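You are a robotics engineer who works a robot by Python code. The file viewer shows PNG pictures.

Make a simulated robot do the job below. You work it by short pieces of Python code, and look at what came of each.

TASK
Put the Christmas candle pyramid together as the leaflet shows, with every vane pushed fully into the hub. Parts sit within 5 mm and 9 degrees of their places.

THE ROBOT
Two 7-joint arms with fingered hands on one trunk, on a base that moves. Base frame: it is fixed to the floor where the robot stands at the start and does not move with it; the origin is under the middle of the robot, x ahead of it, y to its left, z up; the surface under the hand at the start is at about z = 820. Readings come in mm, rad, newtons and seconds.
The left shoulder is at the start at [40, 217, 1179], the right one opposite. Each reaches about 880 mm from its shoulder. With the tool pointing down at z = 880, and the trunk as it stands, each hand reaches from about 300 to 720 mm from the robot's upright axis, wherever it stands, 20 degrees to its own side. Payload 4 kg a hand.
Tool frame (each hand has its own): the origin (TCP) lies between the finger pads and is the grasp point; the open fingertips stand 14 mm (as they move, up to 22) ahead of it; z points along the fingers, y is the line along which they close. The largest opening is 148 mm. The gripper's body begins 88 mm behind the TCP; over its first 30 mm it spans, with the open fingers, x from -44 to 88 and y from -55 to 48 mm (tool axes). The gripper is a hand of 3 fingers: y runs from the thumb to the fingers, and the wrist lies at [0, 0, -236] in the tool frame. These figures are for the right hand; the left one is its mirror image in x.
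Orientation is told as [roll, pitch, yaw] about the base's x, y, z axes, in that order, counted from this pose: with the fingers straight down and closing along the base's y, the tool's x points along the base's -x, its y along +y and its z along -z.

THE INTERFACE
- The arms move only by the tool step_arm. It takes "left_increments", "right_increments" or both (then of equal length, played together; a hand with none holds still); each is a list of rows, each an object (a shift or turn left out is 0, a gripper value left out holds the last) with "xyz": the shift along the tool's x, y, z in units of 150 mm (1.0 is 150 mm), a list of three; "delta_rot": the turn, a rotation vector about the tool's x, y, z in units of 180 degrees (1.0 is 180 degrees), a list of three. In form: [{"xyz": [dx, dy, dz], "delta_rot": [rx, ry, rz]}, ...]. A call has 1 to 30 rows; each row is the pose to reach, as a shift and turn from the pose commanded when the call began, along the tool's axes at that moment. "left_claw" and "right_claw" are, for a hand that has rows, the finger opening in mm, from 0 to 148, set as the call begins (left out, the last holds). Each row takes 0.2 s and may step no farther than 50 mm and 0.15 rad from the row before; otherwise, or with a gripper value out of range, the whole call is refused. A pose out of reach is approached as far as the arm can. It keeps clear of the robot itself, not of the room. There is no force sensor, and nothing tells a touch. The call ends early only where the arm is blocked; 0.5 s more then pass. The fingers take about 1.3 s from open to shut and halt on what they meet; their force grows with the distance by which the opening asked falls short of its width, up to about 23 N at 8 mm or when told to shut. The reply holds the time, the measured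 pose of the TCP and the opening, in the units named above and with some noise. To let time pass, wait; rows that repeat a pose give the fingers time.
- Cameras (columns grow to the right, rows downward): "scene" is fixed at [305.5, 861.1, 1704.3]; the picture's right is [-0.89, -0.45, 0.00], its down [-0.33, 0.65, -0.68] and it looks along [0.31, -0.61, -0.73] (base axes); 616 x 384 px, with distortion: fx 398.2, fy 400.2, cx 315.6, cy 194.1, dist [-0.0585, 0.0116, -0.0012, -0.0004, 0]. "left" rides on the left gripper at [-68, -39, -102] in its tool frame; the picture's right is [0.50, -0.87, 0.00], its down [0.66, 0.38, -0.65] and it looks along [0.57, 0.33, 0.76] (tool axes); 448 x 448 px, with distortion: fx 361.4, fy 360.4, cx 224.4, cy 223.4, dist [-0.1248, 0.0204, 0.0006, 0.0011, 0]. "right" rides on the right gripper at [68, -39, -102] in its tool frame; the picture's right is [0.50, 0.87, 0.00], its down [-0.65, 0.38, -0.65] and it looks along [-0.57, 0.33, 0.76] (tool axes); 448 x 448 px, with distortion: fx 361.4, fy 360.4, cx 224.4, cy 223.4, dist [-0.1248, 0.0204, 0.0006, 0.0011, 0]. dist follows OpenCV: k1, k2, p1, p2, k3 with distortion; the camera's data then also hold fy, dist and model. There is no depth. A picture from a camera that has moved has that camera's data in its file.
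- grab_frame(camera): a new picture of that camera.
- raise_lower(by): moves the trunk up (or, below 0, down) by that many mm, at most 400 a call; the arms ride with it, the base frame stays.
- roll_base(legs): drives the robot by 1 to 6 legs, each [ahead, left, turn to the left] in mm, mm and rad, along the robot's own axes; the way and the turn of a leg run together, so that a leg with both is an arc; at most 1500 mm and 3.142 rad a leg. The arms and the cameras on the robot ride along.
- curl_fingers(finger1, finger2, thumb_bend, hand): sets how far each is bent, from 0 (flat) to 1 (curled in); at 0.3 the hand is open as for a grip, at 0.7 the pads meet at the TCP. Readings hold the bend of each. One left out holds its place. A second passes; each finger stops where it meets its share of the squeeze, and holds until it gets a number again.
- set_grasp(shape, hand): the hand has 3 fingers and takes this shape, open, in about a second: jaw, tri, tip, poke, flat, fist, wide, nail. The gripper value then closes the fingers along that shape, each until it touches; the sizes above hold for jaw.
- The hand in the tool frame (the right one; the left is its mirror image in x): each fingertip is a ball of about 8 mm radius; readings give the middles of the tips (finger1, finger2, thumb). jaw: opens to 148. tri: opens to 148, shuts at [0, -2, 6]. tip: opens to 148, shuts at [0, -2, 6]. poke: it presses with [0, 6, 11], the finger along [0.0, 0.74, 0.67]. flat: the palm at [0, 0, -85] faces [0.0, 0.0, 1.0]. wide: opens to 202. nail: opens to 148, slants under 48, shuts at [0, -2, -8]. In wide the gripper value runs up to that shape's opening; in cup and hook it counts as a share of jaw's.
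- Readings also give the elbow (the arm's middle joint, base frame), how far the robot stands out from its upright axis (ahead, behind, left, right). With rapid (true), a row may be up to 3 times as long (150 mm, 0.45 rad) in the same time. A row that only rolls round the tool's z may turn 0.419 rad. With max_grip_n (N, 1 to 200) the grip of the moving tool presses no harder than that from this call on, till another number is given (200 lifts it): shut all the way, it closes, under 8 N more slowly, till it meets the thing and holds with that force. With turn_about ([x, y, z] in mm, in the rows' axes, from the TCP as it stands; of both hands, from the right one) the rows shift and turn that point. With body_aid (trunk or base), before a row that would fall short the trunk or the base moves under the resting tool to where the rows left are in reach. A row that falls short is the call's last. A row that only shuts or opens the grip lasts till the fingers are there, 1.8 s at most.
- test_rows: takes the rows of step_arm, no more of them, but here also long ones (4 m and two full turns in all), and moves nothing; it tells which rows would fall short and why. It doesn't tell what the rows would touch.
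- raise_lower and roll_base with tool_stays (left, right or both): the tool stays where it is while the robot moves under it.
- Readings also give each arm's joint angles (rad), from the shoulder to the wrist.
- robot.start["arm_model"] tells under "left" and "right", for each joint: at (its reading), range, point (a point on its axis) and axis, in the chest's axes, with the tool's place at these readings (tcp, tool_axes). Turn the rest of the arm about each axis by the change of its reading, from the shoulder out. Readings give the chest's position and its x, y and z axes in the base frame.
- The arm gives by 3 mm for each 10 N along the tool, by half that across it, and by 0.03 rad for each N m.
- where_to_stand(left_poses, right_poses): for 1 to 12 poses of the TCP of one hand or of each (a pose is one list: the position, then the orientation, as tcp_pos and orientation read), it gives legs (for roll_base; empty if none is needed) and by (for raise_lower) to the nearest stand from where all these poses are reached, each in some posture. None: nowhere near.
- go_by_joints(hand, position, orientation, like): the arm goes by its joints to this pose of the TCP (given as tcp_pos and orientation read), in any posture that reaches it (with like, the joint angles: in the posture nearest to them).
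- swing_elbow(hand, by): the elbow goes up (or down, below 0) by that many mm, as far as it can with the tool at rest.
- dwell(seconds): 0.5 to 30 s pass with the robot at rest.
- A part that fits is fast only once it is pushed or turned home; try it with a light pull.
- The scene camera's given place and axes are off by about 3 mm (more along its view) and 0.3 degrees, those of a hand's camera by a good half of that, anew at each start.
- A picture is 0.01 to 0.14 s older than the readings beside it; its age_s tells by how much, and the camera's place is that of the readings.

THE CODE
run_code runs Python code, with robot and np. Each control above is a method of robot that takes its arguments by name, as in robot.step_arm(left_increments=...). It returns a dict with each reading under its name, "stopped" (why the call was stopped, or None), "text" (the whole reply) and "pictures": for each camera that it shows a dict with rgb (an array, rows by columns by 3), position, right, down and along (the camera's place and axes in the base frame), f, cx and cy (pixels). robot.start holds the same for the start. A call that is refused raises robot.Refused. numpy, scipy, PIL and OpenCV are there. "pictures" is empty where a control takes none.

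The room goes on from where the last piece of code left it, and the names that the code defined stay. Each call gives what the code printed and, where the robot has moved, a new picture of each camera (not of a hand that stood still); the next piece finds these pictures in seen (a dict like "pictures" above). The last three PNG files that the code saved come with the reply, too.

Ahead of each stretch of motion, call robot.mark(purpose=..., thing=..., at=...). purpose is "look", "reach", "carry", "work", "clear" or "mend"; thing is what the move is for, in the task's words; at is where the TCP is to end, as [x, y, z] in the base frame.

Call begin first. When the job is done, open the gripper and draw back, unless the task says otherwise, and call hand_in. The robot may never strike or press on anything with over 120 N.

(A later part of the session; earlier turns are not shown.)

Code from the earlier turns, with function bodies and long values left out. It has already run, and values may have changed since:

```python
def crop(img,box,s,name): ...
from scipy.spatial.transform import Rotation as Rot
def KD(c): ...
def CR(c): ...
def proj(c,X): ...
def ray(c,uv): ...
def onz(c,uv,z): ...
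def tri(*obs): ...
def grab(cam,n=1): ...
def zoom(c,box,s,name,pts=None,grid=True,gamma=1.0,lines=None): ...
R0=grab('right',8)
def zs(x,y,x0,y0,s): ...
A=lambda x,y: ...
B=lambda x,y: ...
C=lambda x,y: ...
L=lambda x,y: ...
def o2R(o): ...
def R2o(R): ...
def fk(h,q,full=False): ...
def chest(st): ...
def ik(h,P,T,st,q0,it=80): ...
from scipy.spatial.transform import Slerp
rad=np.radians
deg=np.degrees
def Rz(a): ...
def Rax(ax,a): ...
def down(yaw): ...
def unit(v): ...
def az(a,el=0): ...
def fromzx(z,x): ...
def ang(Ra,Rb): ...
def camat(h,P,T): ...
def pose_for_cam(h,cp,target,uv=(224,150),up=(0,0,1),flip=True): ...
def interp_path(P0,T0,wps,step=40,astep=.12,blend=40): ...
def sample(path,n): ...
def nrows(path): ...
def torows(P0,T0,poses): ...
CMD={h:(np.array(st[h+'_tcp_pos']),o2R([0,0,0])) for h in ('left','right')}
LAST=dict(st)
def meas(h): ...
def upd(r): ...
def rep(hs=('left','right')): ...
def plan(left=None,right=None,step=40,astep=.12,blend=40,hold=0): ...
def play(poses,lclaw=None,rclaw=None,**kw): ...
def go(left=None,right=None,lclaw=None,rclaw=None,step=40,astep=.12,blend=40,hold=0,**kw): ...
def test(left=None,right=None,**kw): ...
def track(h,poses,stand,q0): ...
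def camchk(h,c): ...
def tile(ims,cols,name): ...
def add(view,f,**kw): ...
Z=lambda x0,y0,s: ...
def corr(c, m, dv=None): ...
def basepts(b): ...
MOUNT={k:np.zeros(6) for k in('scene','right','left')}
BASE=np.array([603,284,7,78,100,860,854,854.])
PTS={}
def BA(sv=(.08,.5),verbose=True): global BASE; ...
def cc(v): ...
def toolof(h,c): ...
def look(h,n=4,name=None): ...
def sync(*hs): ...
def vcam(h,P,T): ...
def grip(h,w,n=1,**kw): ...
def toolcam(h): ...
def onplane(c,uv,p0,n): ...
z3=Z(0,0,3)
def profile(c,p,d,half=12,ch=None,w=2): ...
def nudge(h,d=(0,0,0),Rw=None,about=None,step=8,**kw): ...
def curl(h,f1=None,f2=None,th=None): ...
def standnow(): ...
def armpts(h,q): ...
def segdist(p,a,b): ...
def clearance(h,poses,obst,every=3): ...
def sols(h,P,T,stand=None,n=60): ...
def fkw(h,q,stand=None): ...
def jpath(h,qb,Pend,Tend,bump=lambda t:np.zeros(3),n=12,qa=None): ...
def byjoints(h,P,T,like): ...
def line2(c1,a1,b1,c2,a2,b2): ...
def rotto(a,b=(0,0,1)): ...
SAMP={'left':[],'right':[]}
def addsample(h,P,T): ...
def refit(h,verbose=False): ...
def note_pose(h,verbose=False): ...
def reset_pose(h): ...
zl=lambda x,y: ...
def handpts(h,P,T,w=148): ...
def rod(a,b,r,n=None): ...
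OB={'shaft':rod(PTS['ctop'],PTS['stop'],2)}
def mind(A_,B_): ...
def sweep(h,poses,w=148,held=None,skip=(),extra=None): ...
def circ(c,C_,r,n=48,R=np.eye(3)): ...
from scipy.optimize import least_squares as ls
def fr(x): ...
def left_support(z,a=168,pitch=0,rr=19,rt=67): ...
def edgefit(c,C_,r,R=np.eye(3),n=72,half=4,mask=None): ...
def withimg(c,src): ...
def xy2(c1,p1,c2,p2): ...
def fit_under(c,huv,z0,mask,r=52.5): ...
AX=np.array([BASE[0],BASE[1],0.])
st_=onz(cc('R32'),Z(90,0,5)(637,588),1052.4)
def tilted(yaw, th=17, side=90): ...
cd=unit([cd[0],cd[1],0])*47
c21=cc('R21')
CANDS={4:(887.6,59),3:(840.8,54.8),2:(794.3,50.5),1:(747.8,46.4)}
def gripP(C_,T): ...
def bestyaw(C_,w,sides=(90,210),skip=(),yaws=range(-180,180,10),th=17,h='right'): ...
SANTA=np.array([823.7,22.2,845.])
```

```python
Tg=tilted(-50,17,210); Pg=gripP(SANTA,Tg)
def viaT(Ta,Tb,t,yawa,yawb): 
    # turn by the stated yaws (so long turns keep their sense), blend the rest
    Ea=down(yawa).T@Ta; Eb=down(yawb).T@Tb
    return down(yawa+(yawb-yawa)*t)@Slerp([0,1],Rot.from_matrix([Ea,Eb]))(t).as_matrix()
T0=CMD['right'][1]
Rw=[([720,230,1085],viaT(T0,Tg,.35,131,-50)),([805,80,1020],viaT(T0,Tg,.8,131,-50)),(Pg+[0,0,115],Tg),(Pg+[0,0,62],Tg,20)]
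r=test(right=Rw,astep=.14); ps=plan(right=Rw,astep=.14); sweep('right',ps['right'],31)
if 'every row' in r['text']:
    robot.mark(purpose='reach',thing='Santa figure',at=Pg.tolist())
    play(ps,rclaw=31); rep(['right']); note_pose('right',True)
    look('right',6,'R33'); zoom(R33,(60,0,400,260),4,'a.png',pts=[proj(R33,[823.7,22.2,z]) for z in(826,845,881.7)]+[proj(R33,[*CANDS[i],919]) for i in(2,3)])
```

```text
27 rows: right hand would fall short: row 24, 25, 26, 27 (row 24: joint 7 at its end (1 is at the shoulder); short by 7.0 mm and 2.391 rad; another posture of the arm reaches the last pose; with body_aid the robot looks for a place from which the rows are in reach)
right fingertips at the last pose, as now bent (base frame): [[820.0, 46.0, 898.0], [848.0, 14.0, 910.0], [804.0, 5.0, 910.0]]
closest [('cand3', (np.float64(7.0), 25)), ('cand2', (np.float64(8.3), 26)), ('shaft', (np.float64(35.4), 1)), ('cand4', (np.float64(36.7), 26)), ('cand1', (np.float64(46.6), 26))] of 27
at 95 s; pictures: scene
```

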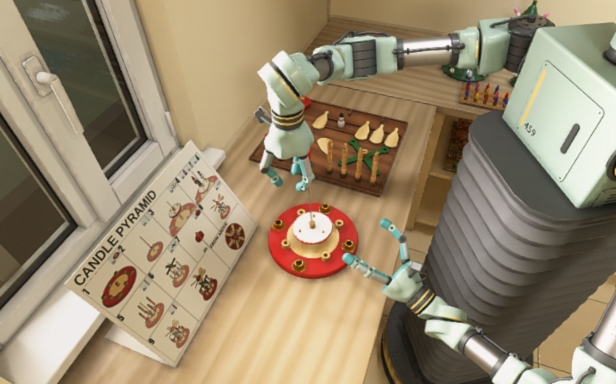

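```python
def torows(P0,T0,poses):
    rows=[];prev=np.zeros(3)
    for P,T in poses:
        v=Rot.from_matrix(T0.T@T).as_rotvec(); a=np.linalg.norm(v)
        if a>1e-6:
            alt=v*(1-2*np.pi/a)
            if np.linalg.norm(alt-prev)<np.linalg.norm(v-prev): v=alt
        prev=v; rows.append({'xyz':(T0.T@(P-P0)/150).tolist(),'delta_rot':(v/np.pi).tolist()})
    return rows
def play(poses,lclaw=None,rclaw=None,**kw):
    n=len(next(iter(poses.values()))); k=int(np.ceil(n/30)); m=int(np.ceil(n/k)); i=0
    while i<n:
        j=min(n,i+m)
        for h,p in poses.items():
            big=[a for a in range(i,j) if ang(CMD[h][1],p[a][1])>3.0]
            if big: j=min(j,max(i+1,big[0]))
        a={h+'_increments':torows(*CMD[h],p[i:j]) for h,p in poses.items()}
        if lclaw is not None and i==0: a['left_claw']=lclaw
        if rclaw is not None and i==0: a['right_claw']=rclaw
        r=upd(robot.step_arm(**a,**kw))
        for h,p in poses.items(): CMD[h]=p[j-1]
        if r.get('stopped'):
            print(r['text'])
            for h in poses: CMD[h]=meas(h); SAMP[h]=[]
            return r
        i=j
    return r
r=test(right=Rw,astep=.14); ps=plan(right=Rw,astep=.14)
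if 'every row' in r['text']:
    robot.mark(purpose='reach',thing='Santa figure',at=Pg.tolist())
    play(ps,rclaw=31); rep(['right']); note_pose('right',True)
    look('right',6,'R33'); zoom(R33,(60,0,400,260),4,'a.png',pts=[proj(R33,[823.7,22.2,z]) for z in(826,845,881.7)]+[proj(R33,[*CANDS[i],919]) for i in(2,3)])
```

```text
27 rows: every row is in reach
right fingertips at the last pose, as now bent (base frame): [[820.0, 46.0, 898.0], [848.0, 14.0, 910.0], [804.0, 5.0, 910.0]]
right tcp [827.1  24.  913. ] err [3.69 0.16 0.55] rot err [-0.05  0.05  0.1 ] w 31.1 q [1.229, 0.819, -1.459, 1.051, 1.801, -1.855, 0.819]
t 101.7 base [101.3, 77.9, 0.662] chest [105.6, 82.0, 1298.8]
right cam-cmd [3.83 0.2  1.11] [-0.13 -0.06  0.08] read-cmd [3.69 0.16 0.55]
at 102 s; pictures: scene, right, a.png
```

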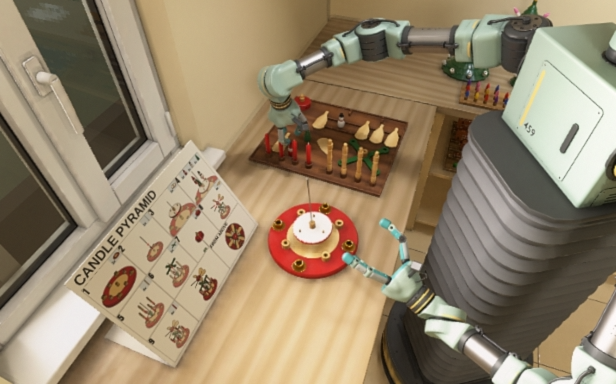

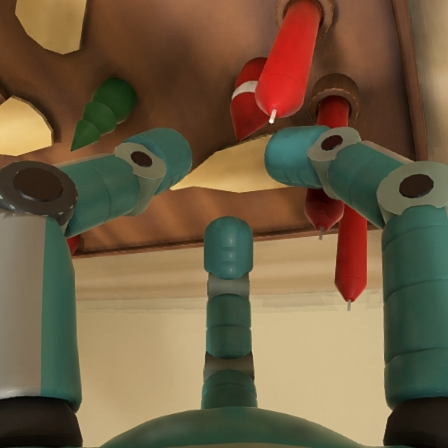

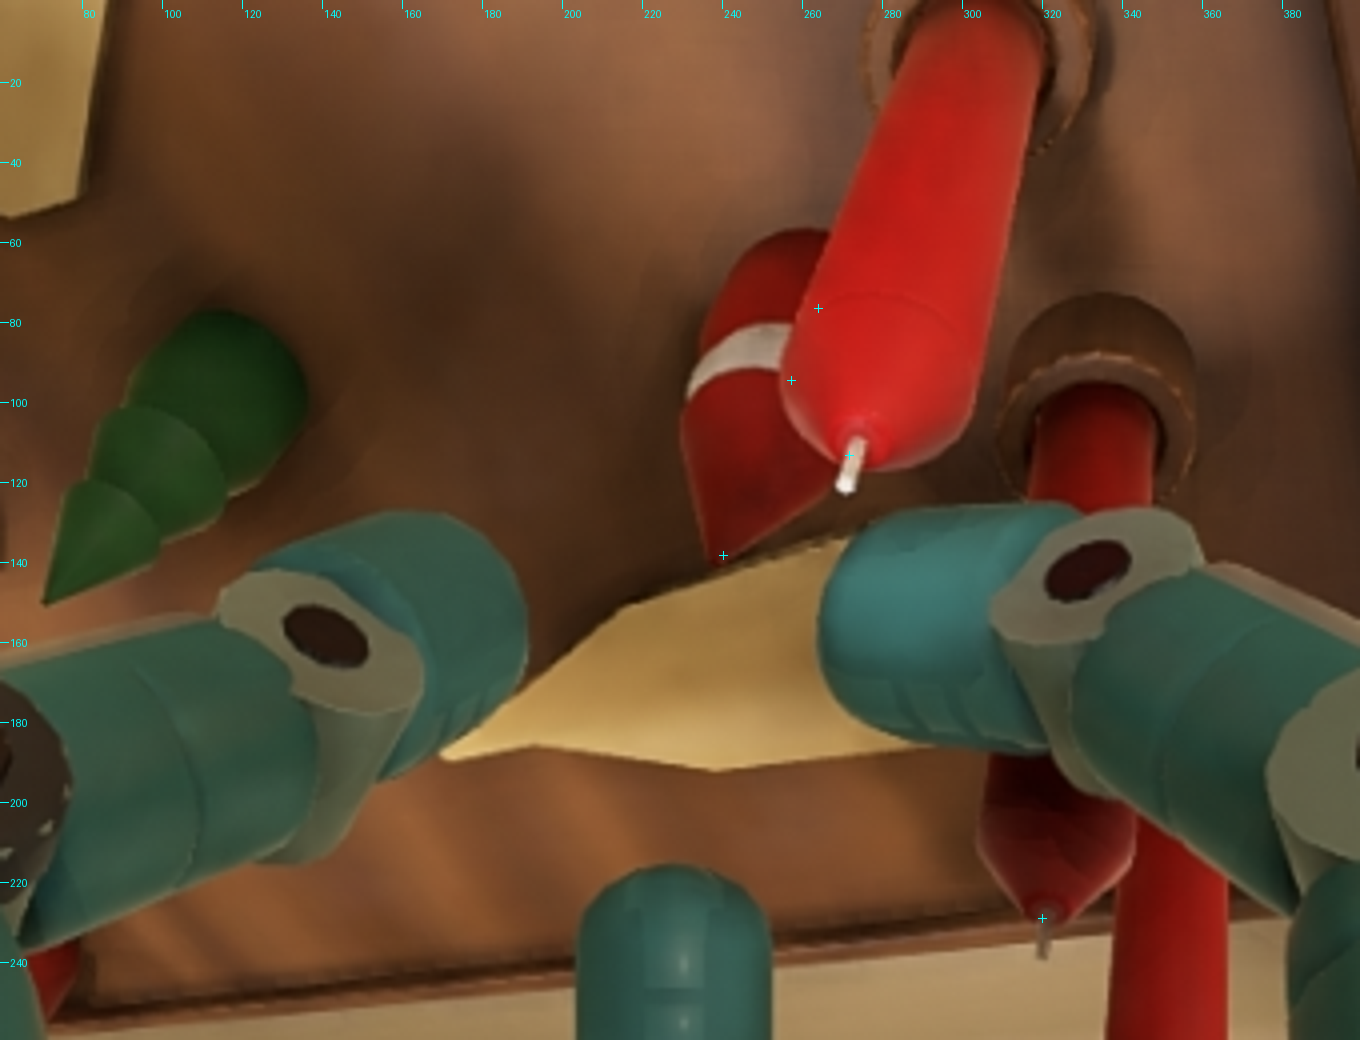

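```python
add('R33',Z(60,0,4),santa=(716,561),tree=(47,601),cand3=(1044,912))
print(onz(R33,Z(60,0,4)(716,561),881.7),onz(R33,Z(60,0,4)(857,437),919.3))
Pg=gripP([824.2,22,845],Tg)
ps=plan(right=[(Pg+[0,0,45],Tg,10),(Pg,Tg,12)],blend=5); sweep('right',ps['right'],31)
play(ps); note_pose('right',True)
look('right',4,'R34')
grip('right',0,max_grip_n=7)
look('right',4,'R35')
tile([zoom(c,(130,90,330,330),3,None,pts=[proj(c,[824.2,22,z]) for z in(826,845,881.7)]) for c in(R34,R35)],2,'a.png')
```

```text
[824.23  21.16 881.7 ] [792.92  51.45 919.3 ]
closest [('csk3', (np.float64(4.9), 7)), ('cand3', (np.float64(5.2), 0)), ('csk2', (np.float64(7.6), 7)), ('cand2', (np.float64(8.8), 7)), ('cand1', (np.float64(18.3), 7))] of 8
right cam-cmd [ 0.48 -0.72 -0.68] [-0.01  0.    0.22] read-cmd [-0.71 -2.54 -1.85]
right width 19.4 [[16.2, 9.2, 4.9], [-15.5, 9.7, 5.0], [0.2, -16.4, 5.2]] [0.65, 0.65, 0.65] t 104.9
at 105 s; pictures: scene, right, a.png
```

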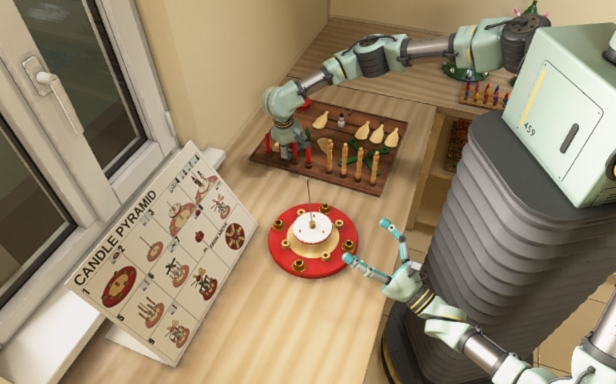

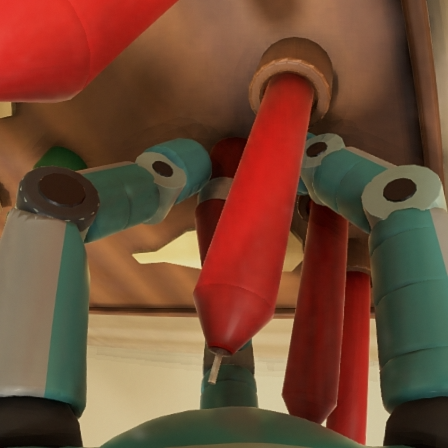

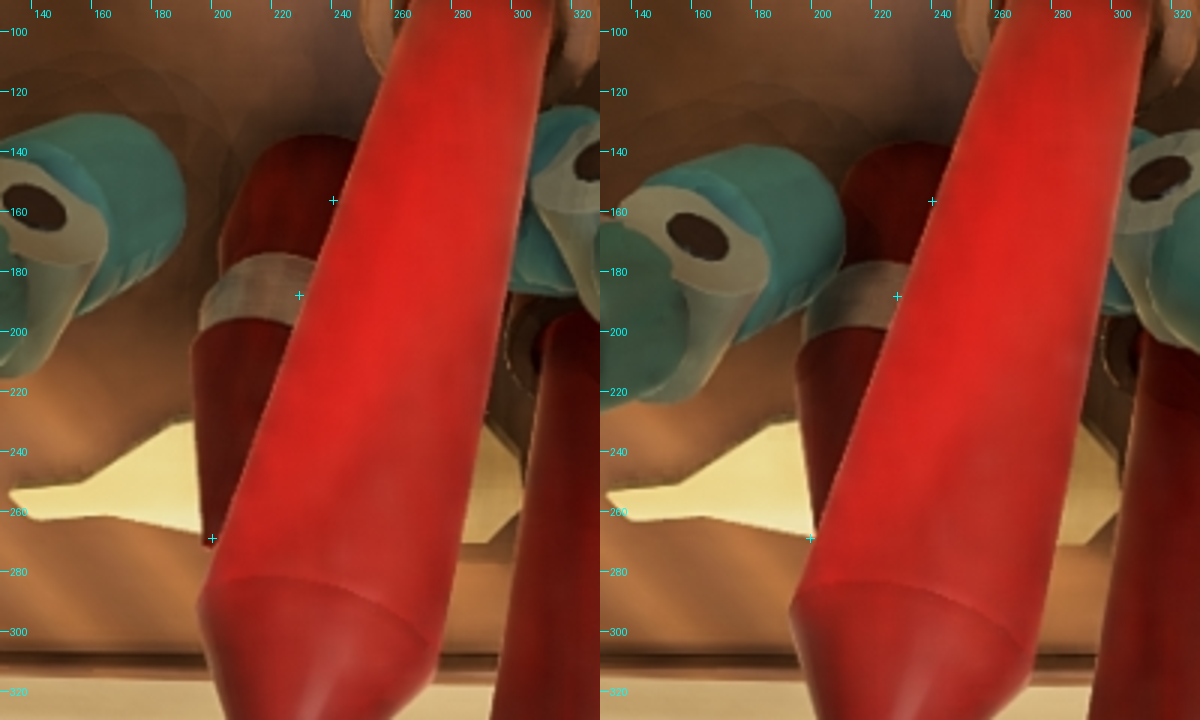

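```python
fb=Tg.T@(np.array([824.2,22,826])-Pg); fu=Tg.T@np.array([0,0,1.])
heldF=np.c_[[fb+fu*k for k in(9,20,32,45)],[11,11,9,5]]
Tp=tilted(20,17,210); Pp=PTS['pgA']+[0,0,24]-Tp@fb
Rw=[(Pg+[0,0,125],Tg,18),([720,90,1045],viaT(Tg,Tp,.4,-50,20)),([560,200,1035],viaT(Tg,Tp,.9,-50,20)),(Pp+[-18,3,55],Tp,30),(Pp,Tp,15)]
ps=plan(right=Rw,blend=35); 
LH=handpts('left',*CMD['left'],[148,148,113])
sweep('right',ps['right'],19,heldF,extra={'left':LH,'shaft_flop':rod(AX+[0,0,870],AX+az(170)*12+[0,0,1052],2)})
r=test(right=Rw,blend=35)
if 'every row' in r['text']:
    robot.mark(purpose='carry',thing='Santa figure',at=(Pp-[0,0,33]).tolist())
    play(ps); rep(['right']); note_pose('right',True); print(LAST['right_fingertips'])
    look('right',6,'R36'); look('left',6,'L36')
    tile([zoom(R36,(160,60,320,300),4,None,pts=[proj(R36,PTS['pgA'])]),zoom(L36,(170,100,290,250),6,None,pts=[proj(L36,PTS['pgA']+[0,0,k]) for k in(0,24,80)])],2,'a.png')
```

```text
closest [('shaft_flop', (np.float64(4.0), 18)), ('cand3', (np.float64(6.2), 3)), ('cand2', (np.float64(8.2), 0)), ('csk3', (np.float64(10.1), 0)), ('csk2', (np.float64(12.5), 0))] of 25
25 rows: every row is in reach
right fingertips at the last pose, as now bent (base frame): [[554.0, 300.0, 924.0], [582.0, 311.0, 932.0], [576.0, 282.0, 931.0]]
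right tcp [568.8 297.6 934.2] err [-1.93  0.27 -1.42] rot err [ 0.23 -0.03 -0.04] w 19.4 q [1.194, 0.4, -1.485, 1.765, 1.723, -2.162, 0.827]
t 111.1 base [101.3, 77.9, 0.662] chest [103.6, 81.9, 1296.9]
right cam-cmd [-1.4  -0.29 -0.35] [ 0.2   0.06 -0.09] read-cmd [-1.93  0.27 -1.42]
[[16.2, 9.2, 4.9], [-15.5, 9.7, 5.0], [0.2, -16.4, 5.2]]
at 111 s; pictures: scene, right, a.png
```

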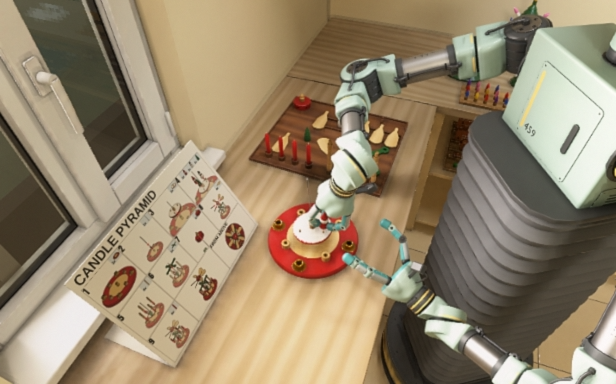

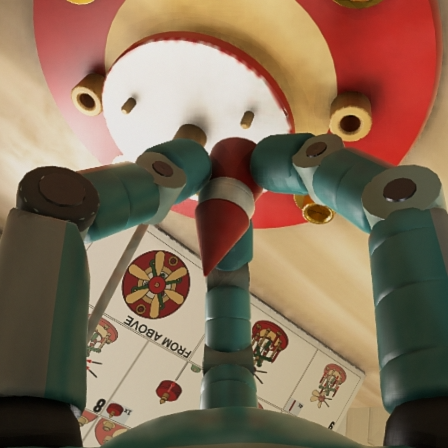

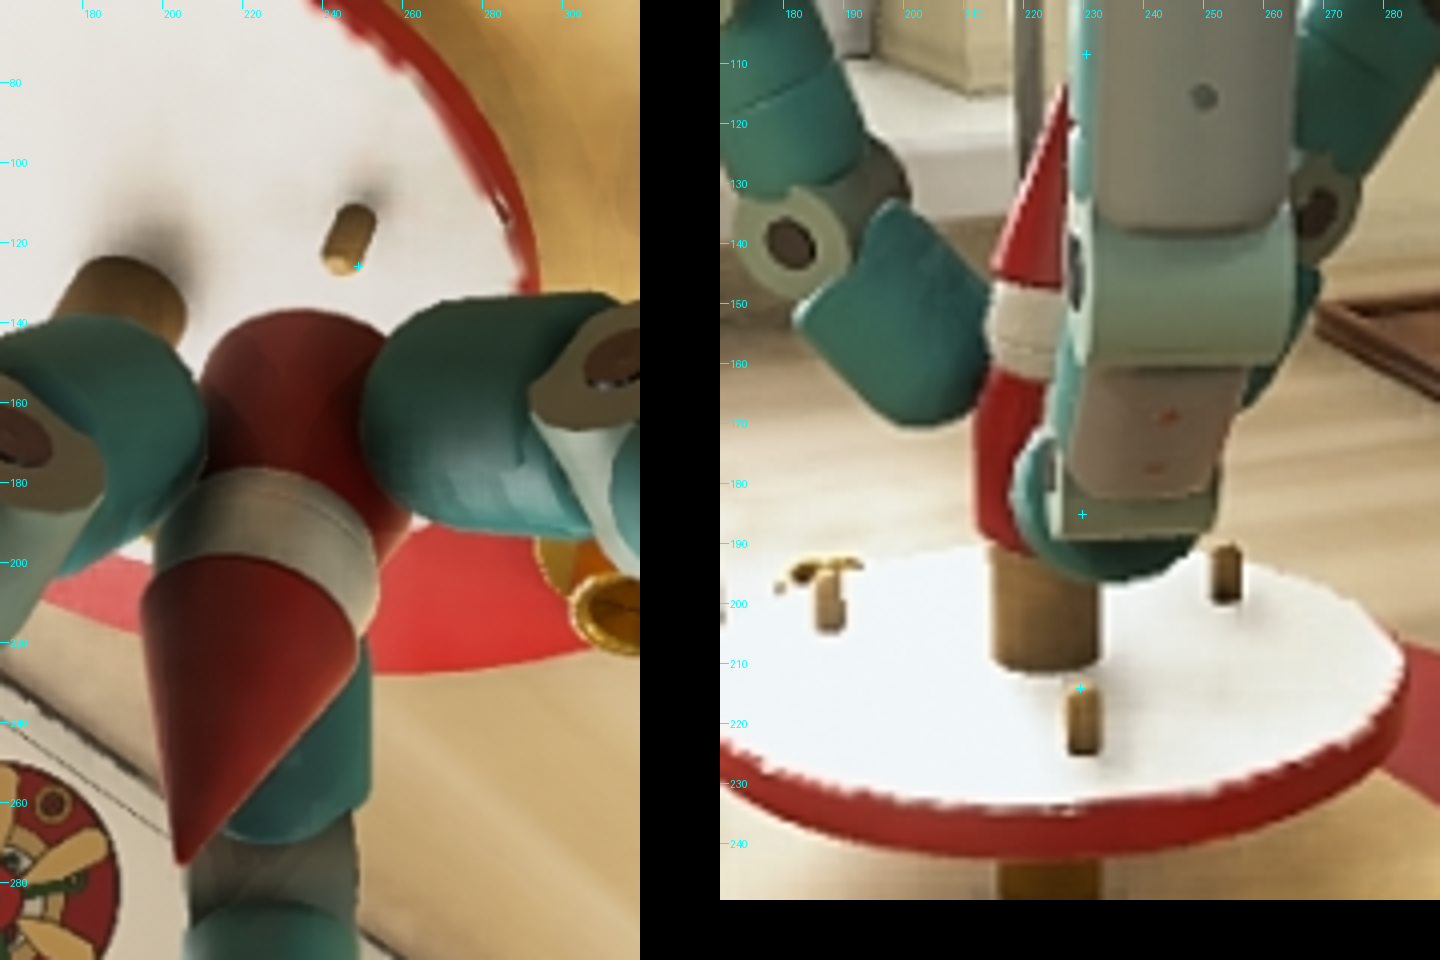

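```python
zr=Z(160,60,4); zl=lambda x,y:zs(x-720,y,170,100,6)
def smooth(h,c): return withimg(vcam(h,*CMD[h]),c)
def regleft(c,names_uv):
    """shift/turn the left camera a little so that known base points fit"""
    f=lambda x:np.r_[np.concatenate([(proj(corr(c,np.zeros(6),x),PTS[k])-p)/.3 for k,p in names_uv]),x/np.repeat([.15,1.2],3)]
    return corr(c,np.zeros(6),ls(f,np.zeros(6)).x)
Rv=R36; Lv=withimg(cc('L32'),L36)
peg,e=tri((Rv,zr(341,260)),(Lv,zl(1083,686))); print('peg',peg,e)
tip,e=tri((Rv,zr(180,862)),(Lv,zl(1064,86))); print('tip',tip,e)
def fitfoot(c,arc,tip,H,r0):
    def f(x):
        B_=np.array([x[0],x[1],0]); B_[2]=tip[2]-np.sqrt(H*H-((B_-tip)[:2]**2).sum()); n=unit(tip-B_)
        return np.r_[[np.linalg.norm(onplane(c,p,B_,n)-B_)-x[2] for p in arc],(x[2]-r0)*.7]
    s=ls(f,[tip[0],tip[1],r0]); B_=np.array([*s.x[:2],tip[2]-H]); return B_,s.x[2],s.fun
arc=[zr(*p) for p in [(207,370),(225,340),(260,317),(302,309),(345,316),(383,337)]]
foot,rr,res_=fitfoot(Rv,arc,tip,55.7,10); print('foot',foot,rr,res_,'lean',deg(np.arccos(unit(tip-foot)[2])),'foot-peg',foot-peg)
print('model foot',R36['P']+R36['T']@fb)
tile([zoom(Rv,(160,60,320,300),4,None,lines=[circ(Rv,foot,rr)]),zoom(Lv,(170,100,290,250),6,None,lines=[circ(Lv,foot,rr),circ(Lv,foot+unit(tip-foot)*12,10.7)])],2,'a.png')
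```

```text
peg [573.53 295.38 887.48] [[-0.0, 0.5], [0.2, 0.2]]
tip [571.91 299.64 965.15] [[0.7, -4.6], [-1.1, -1.9]]
foot [573.15 297.42 909.45] 10.673581635571628 [ 0.41 -0.14 -0.26 -0.07  0.14  0.25  0.47] lean 2.618620521942426 foot-peg [-0.38  2.04 21.97]
model foot [570.94 296.84 910.82]
at 111 s; pictures: a.png
```

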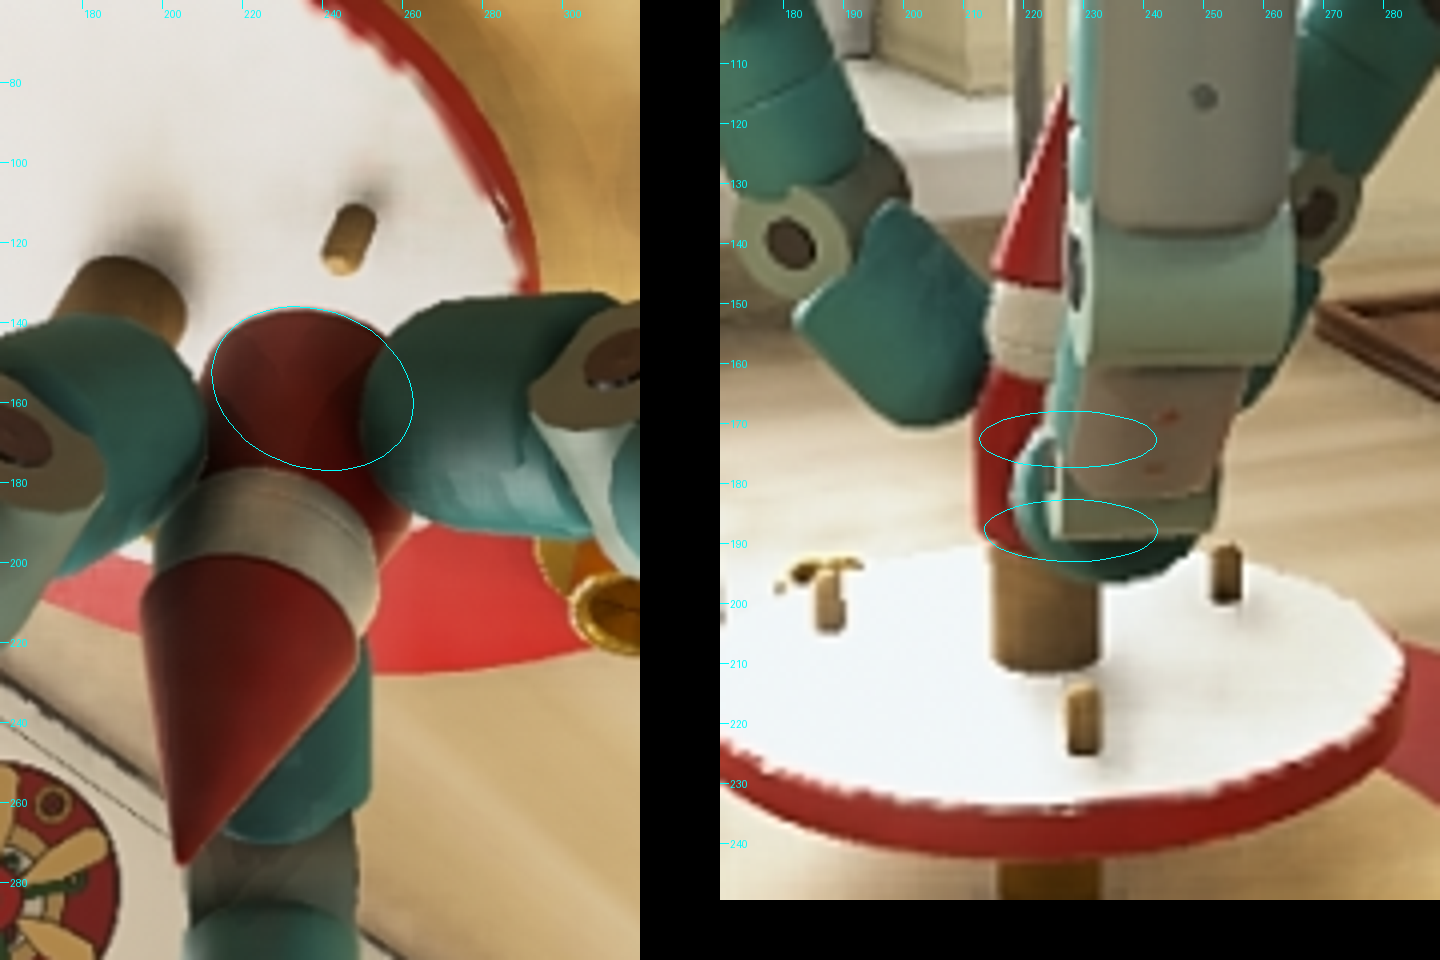

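```python
P,T=CMD['right']
go(right=[(P+[.9,-2.1,-10],T,7),(P+[.9,-2.1,-19.5],T,5)],blend=2); print(meas('right')[0]-CMD['right'][0])
look('right',6,'R37'); look('left',6,'L37'); Lv=withimg(cc('L32'),L37); print(R37['P']-CMD['right'][0])
tile([zoom(R37,(180,80,300,200),6,None,pts=[proj(R37,peg),proj(R37,peg-[0,0,9])]),zoom(Lv,(195,160,265,240),9,None,pts=[proj(Lv,peg)],lines=[circ(Lv,peg+[0,0,3.8],10.7)])],2,'a.png')
```

```text
[-1.33  0.75 -2.48]
[-0.19  0.02 -0.58]
at 113 s; pictures: scene, right, a.png
```

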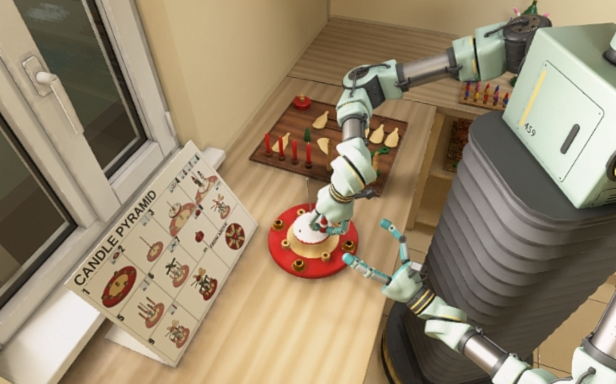

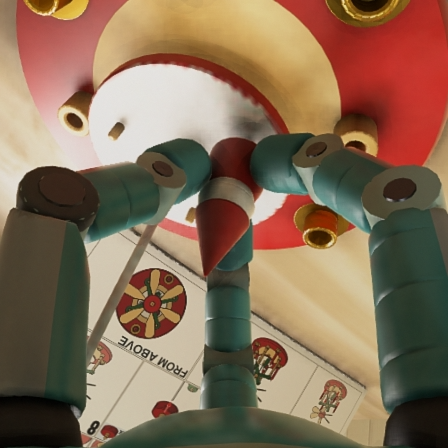

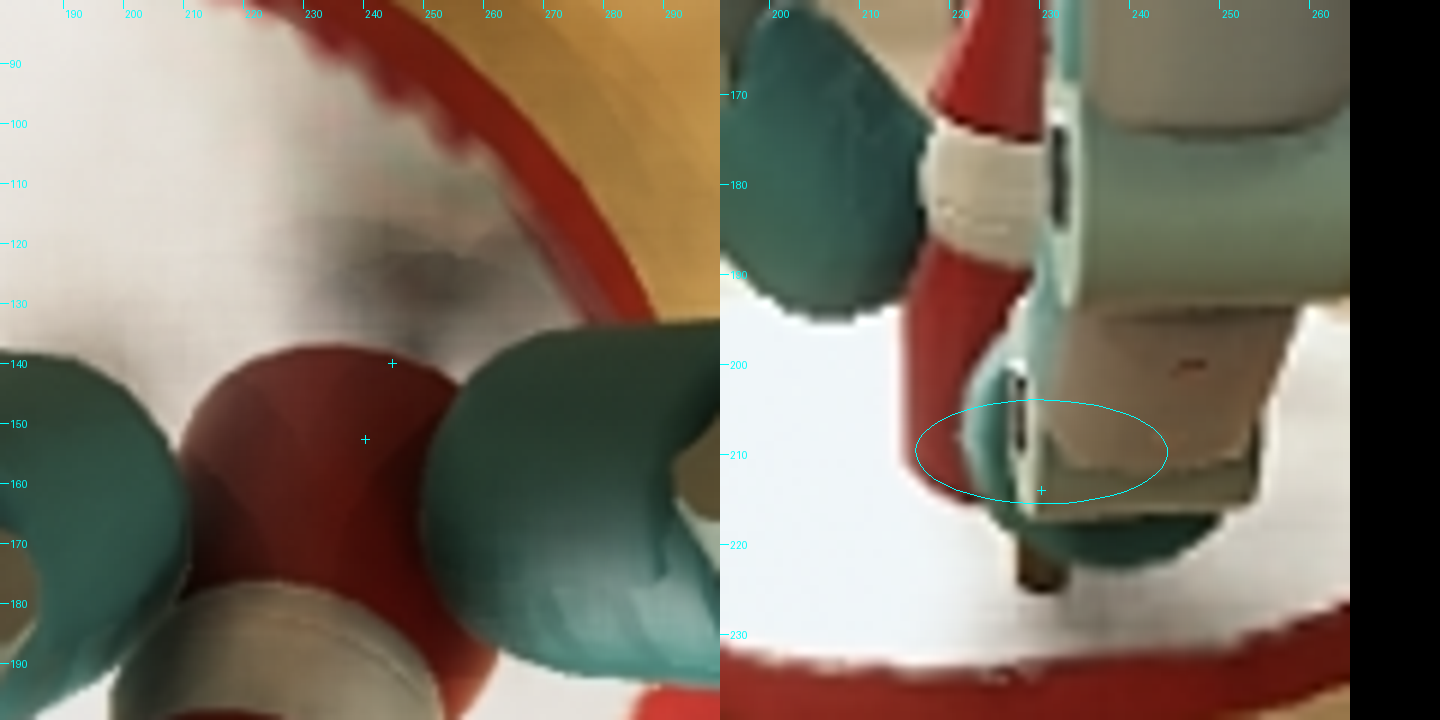

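```python
P,T=CMD['right']
go(right=[(P+[0,-.5,-1.5],T,2),(P+[0,-.5,-11.5],T,3)],blend=.5); print(meas('right')[0]-CMD['right'][0],LAST['right_fingertips'])
look('right',4,'R38'); look('left',4,'L38')
tile([zoom(R38,(90,40,320,300),3,None),zoom(L38,(150,130,300,260),6,None)],2,'a.png')
```

```text
[-1.53 -0.35  0.12] [[14.8, 9.1, 5.6], [-14.7, 7.8, 5.2], [0.2, -16.4, 5.2]]
at 114 s; pictures: scene, right, a.png
```

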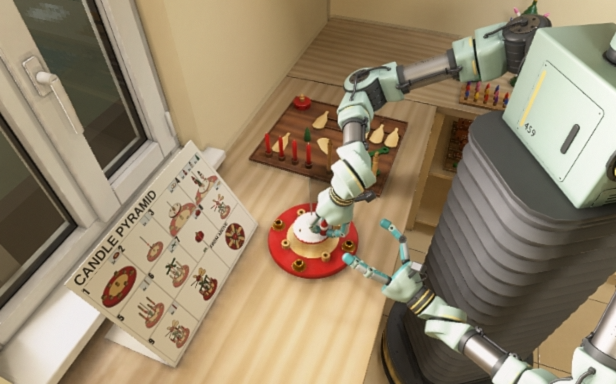

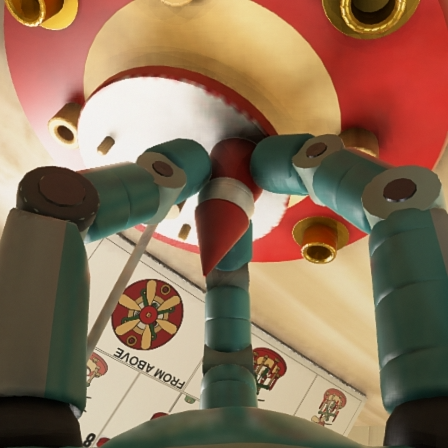

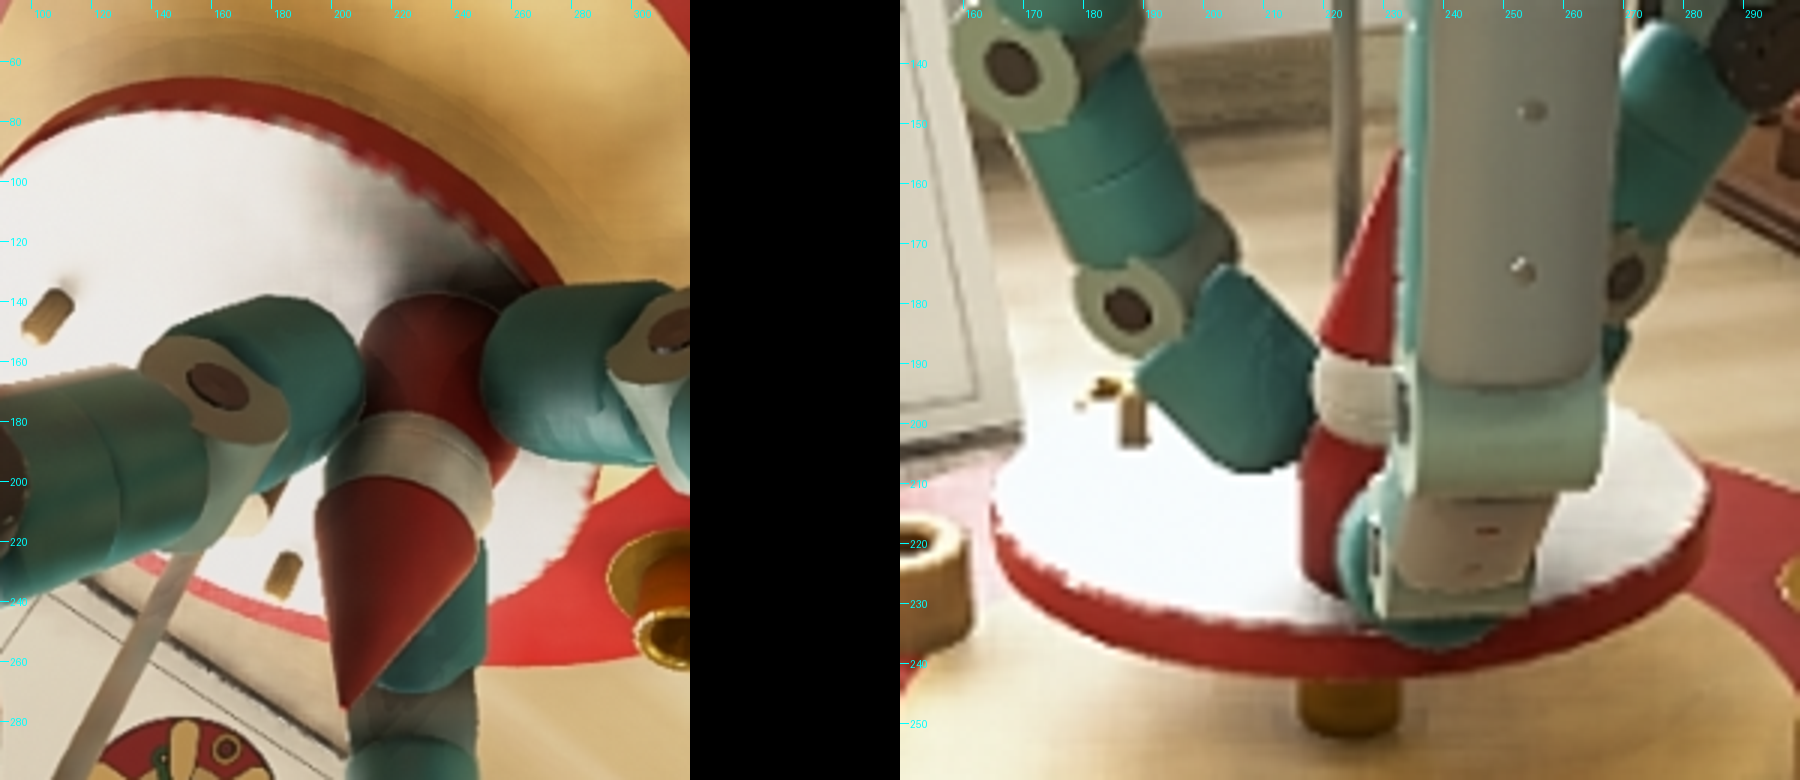

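```python
nudge('right',[0,0,-1.5],step=2)
robot.mark(purpose='clear',thing='Santa figure',at=(CMD['right'][0]+[-15,0,70]).tolist())
grip('right',33)
P,T=CMD['right']
go(right=[(P+[-2,0,45],T,15),(P+[-18,2,75],T,25)],blend=12)
look('right',4,'R39'); look('left',4,'L39')
tile([zoom(R39,(60,0,320,220),3,None),zoom(L39,(150,110,300,260),5,None)],2,'a.png')
```

```text
right width 33.4 [[21.8, 12.1, 5.9], [-21.9, 12.3, 6.8], [-0.1, -24.0, 5.6]] [0.62, 0.61, 0.61] t 116.0
at 118 s; pictures: scene, right, a.png
```

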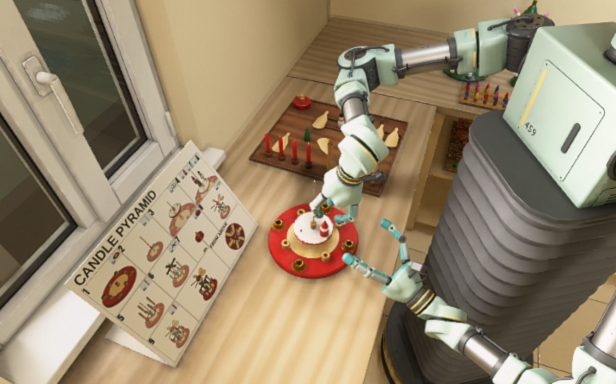

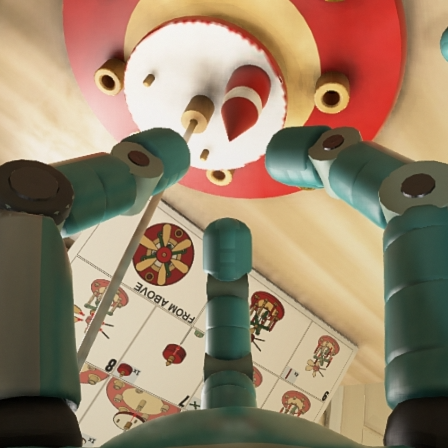

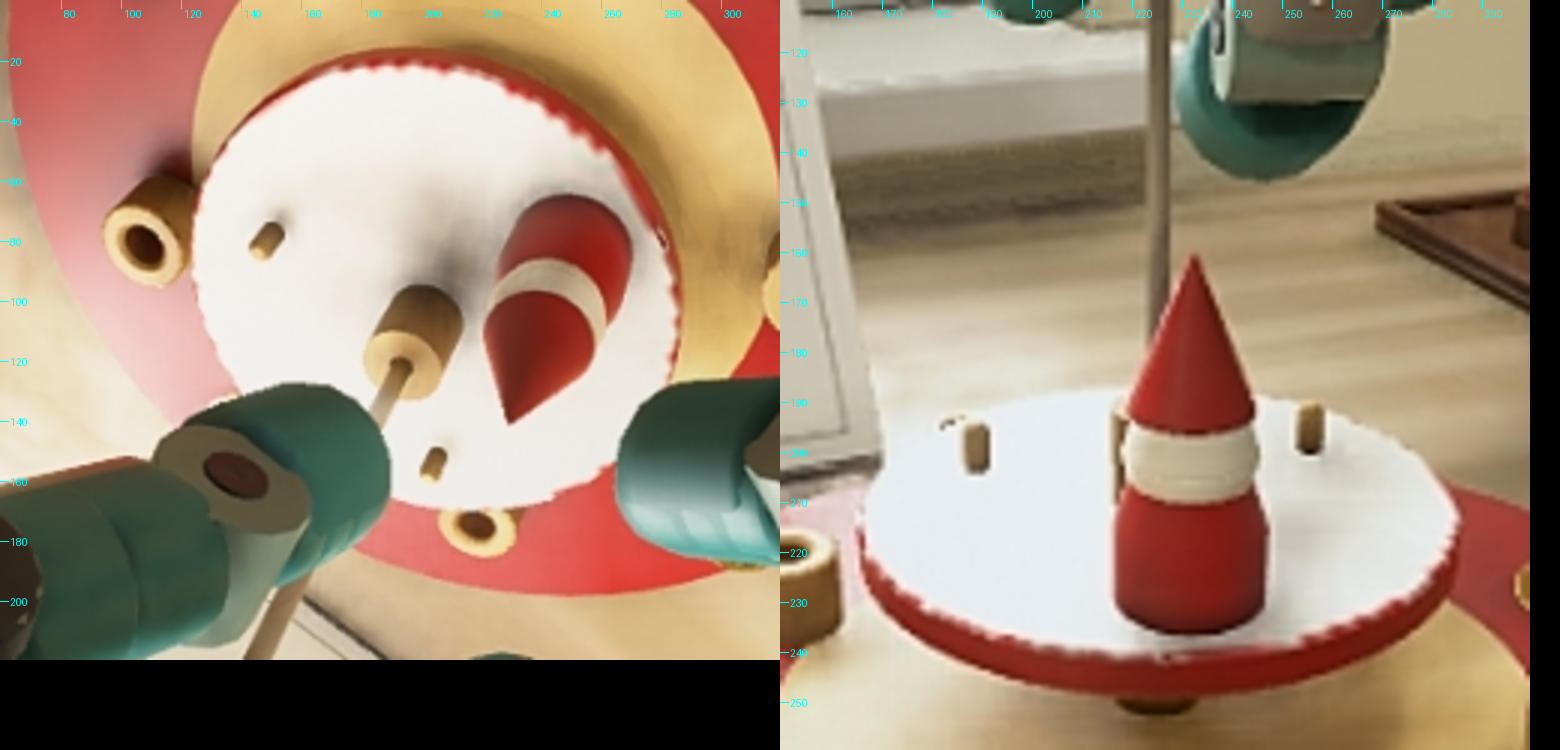

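```python
zr=Z(60,0,3); zl=lambda x,y:zs(x-780,y,150,110,5); Lv=withimg(cc('L32'),L39)
for nm,a,b in [('santa tip',(510,424),(1194,255)),('pgC',(259,252),(1310,404)),('pgB',(430,475),(977,424))]:
    X,e=tri((R39,zr(*a)),(Lv,zl(*b))); print(nm,X,e); PTS[nm+'_now']=X
sd_=line2(R39,zr(402,366),zr(260,658),Lv,zl(1160,300),zl(1159,2)); print('shaft dir',sd_*100)
def set_shaft(d): OB['shaft']=rod(AX+[0,0,850]+d*20,AX+[0,0,850]+d*202.6,2)
set_shaft(sd_)
def figob(tip,H=55.7): return np.c_[[tip-[0,0,H-k] for k in(9,20,32,45)],[11,11,9,5]]
OB['santa']=figob(PTS['santa tip_now']); del OB['tree']
TREE=np.array([812.6,-67.2,845.]); Tg=tilted(15,17,90); Pg=gripP(TREE,Tg)
P,T=CMD['right']
Rw=[(P+[-28,-5,50],T,25),([560,170,1040],viaT(T,Tg,.4,20,15)),([720,20,1025],viaT(T,Tg,.9,20,15)),(Pg+[0,0,105],Tg),(Pg+[0,0,55],Tg,15)]
ps=plan(right=Rw); sweep('right',ps['right'],33,extra={'left':LH}); r=test(right=Rw)
if 'every row' in r['text']:
    robot.mark(purpose='reach',thing='tree figure',at=Pg.tolist())
    play(ps); rep(['right']); note_pose('right',True)
    look('right',6,'R40'); zoom(R40,(130,30,330,220),5,'a.png',pts=[proj(R40,[*TREE[:2],z]) for z in(826,845,881.4)],lines=[circ(R40,[*TREE[:2],826],11.5)],gamma=.7)
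```

```text
santa tip [568.77 296.45 932.17] [[-0.0, -2.0], [-1.0, -0.8]]
pgC [617.12 257.65 886.62] [[-0.0, -0.5], [-0.3, -0.2]]
pgB [625.43 317.17 886.66] [[-0.0, -0.6], [-0.3, -0.3]]
shaft dir [-3.42  1.56 99.93]
closest [('shaft', (np.float64(26.7), 3)), ('left', (np.float64(46.4), 1)), ('post4', (np.float64(50.8), 9)), ('santa', (np.float64(50.8), 0)), ('post3', (np.float64(63.4), 8))] of 19
19 rows: every row is in reach
right fingertips at the last pose, as now bent (base frame): [[788.0, -62.0, 903.0], [829.0, -51.0, 903.0], [817.0, -90.0, 892.0]]
right tcp [812.1 -70.7 904.2] err [-0.93 -1.89 -1.25] rot err [ 0.12 -0.15 -0.16] w 33.7 q [0.787, 1.143, -0.888, 1.047, 2.096, -1.566, -0.951]
t 122.6 base [101.3, 77.9, 0.662] chest [104.7, 80.5, 1301.1]
right cam-cmd [-1.32  0.3  -0.45] [ 0.14 -0.29 -0.28] read-cmd [-0.93 -1.89 -1.25]
at 123 s; pictures: scene, right, a.png
```

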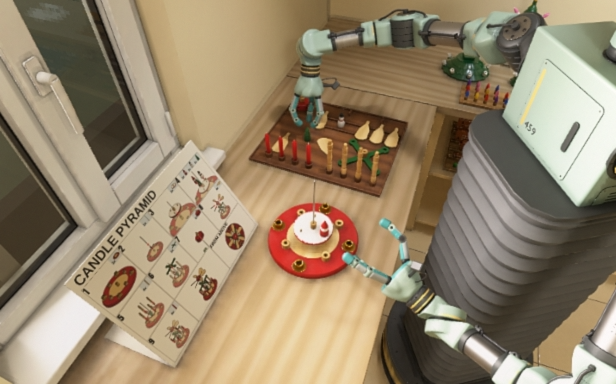

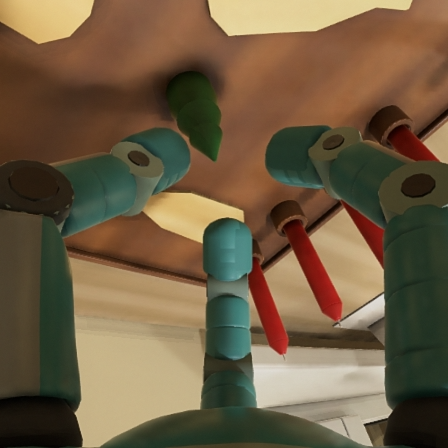

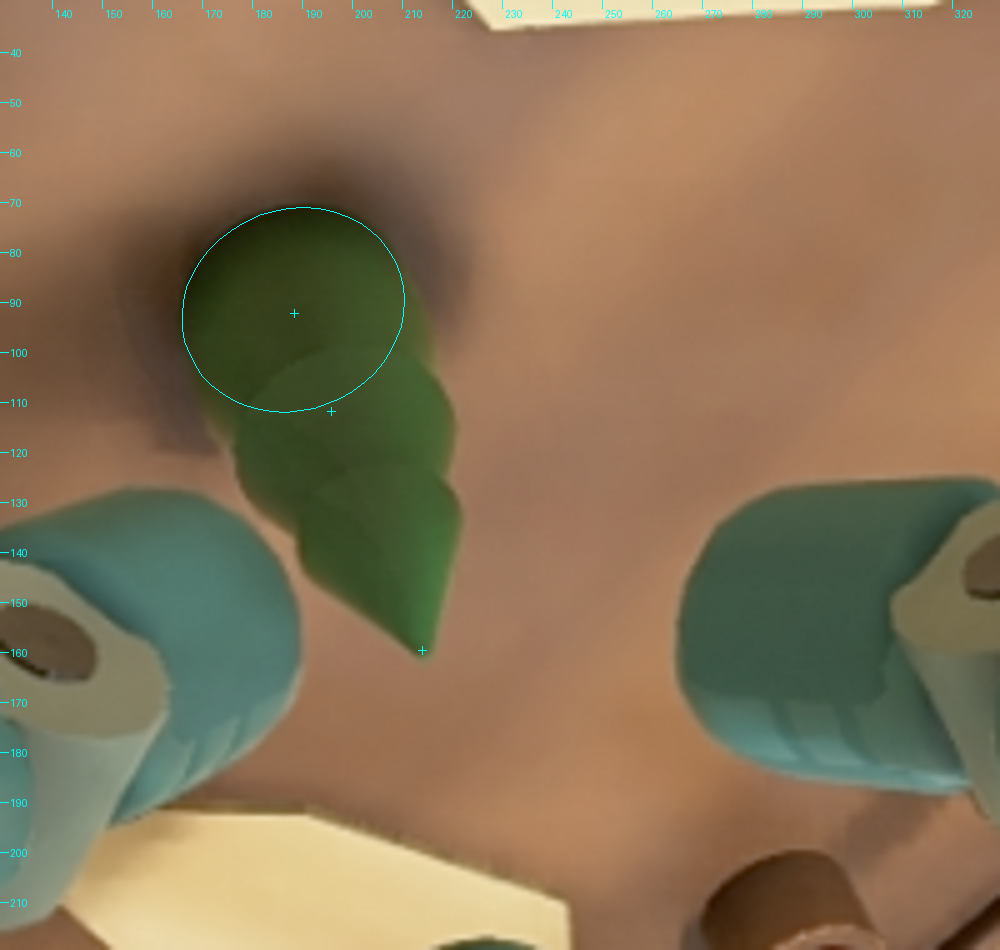

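```python
TREE=np.array([812.8,-67.1,844.8]); Pg=gripP(TREE,Tg)
go(right=[(Pg,Tg,12)]); note_pose('right',True)
look('right',3,'R41')
grip('right',0,max_grip_n=7)
look('right',3,'R42')
tile([zoom(c,(130,90,330,330),3,None,pts=[proj(c,[*TREE[:2],z]) for z in(826,845,881.4)],gamma=.7) for c in(R41,R42)],2,'a.png')
```

```text
right cam-cmd [ 0.82  0.37 -1.34] [ 0.03 -0.25 -0.35] read-cmd [-1.03 -0.89 -1.75]
right width 20.7 [[14.6, 9.6, 5.3], [-13.4, 9.0, 5.6], [-0.3, -16.4, 5.8]] [0.65, 0.65, 0.65] t 125.8
at 126 s; pictures: scene, right, a.png
```

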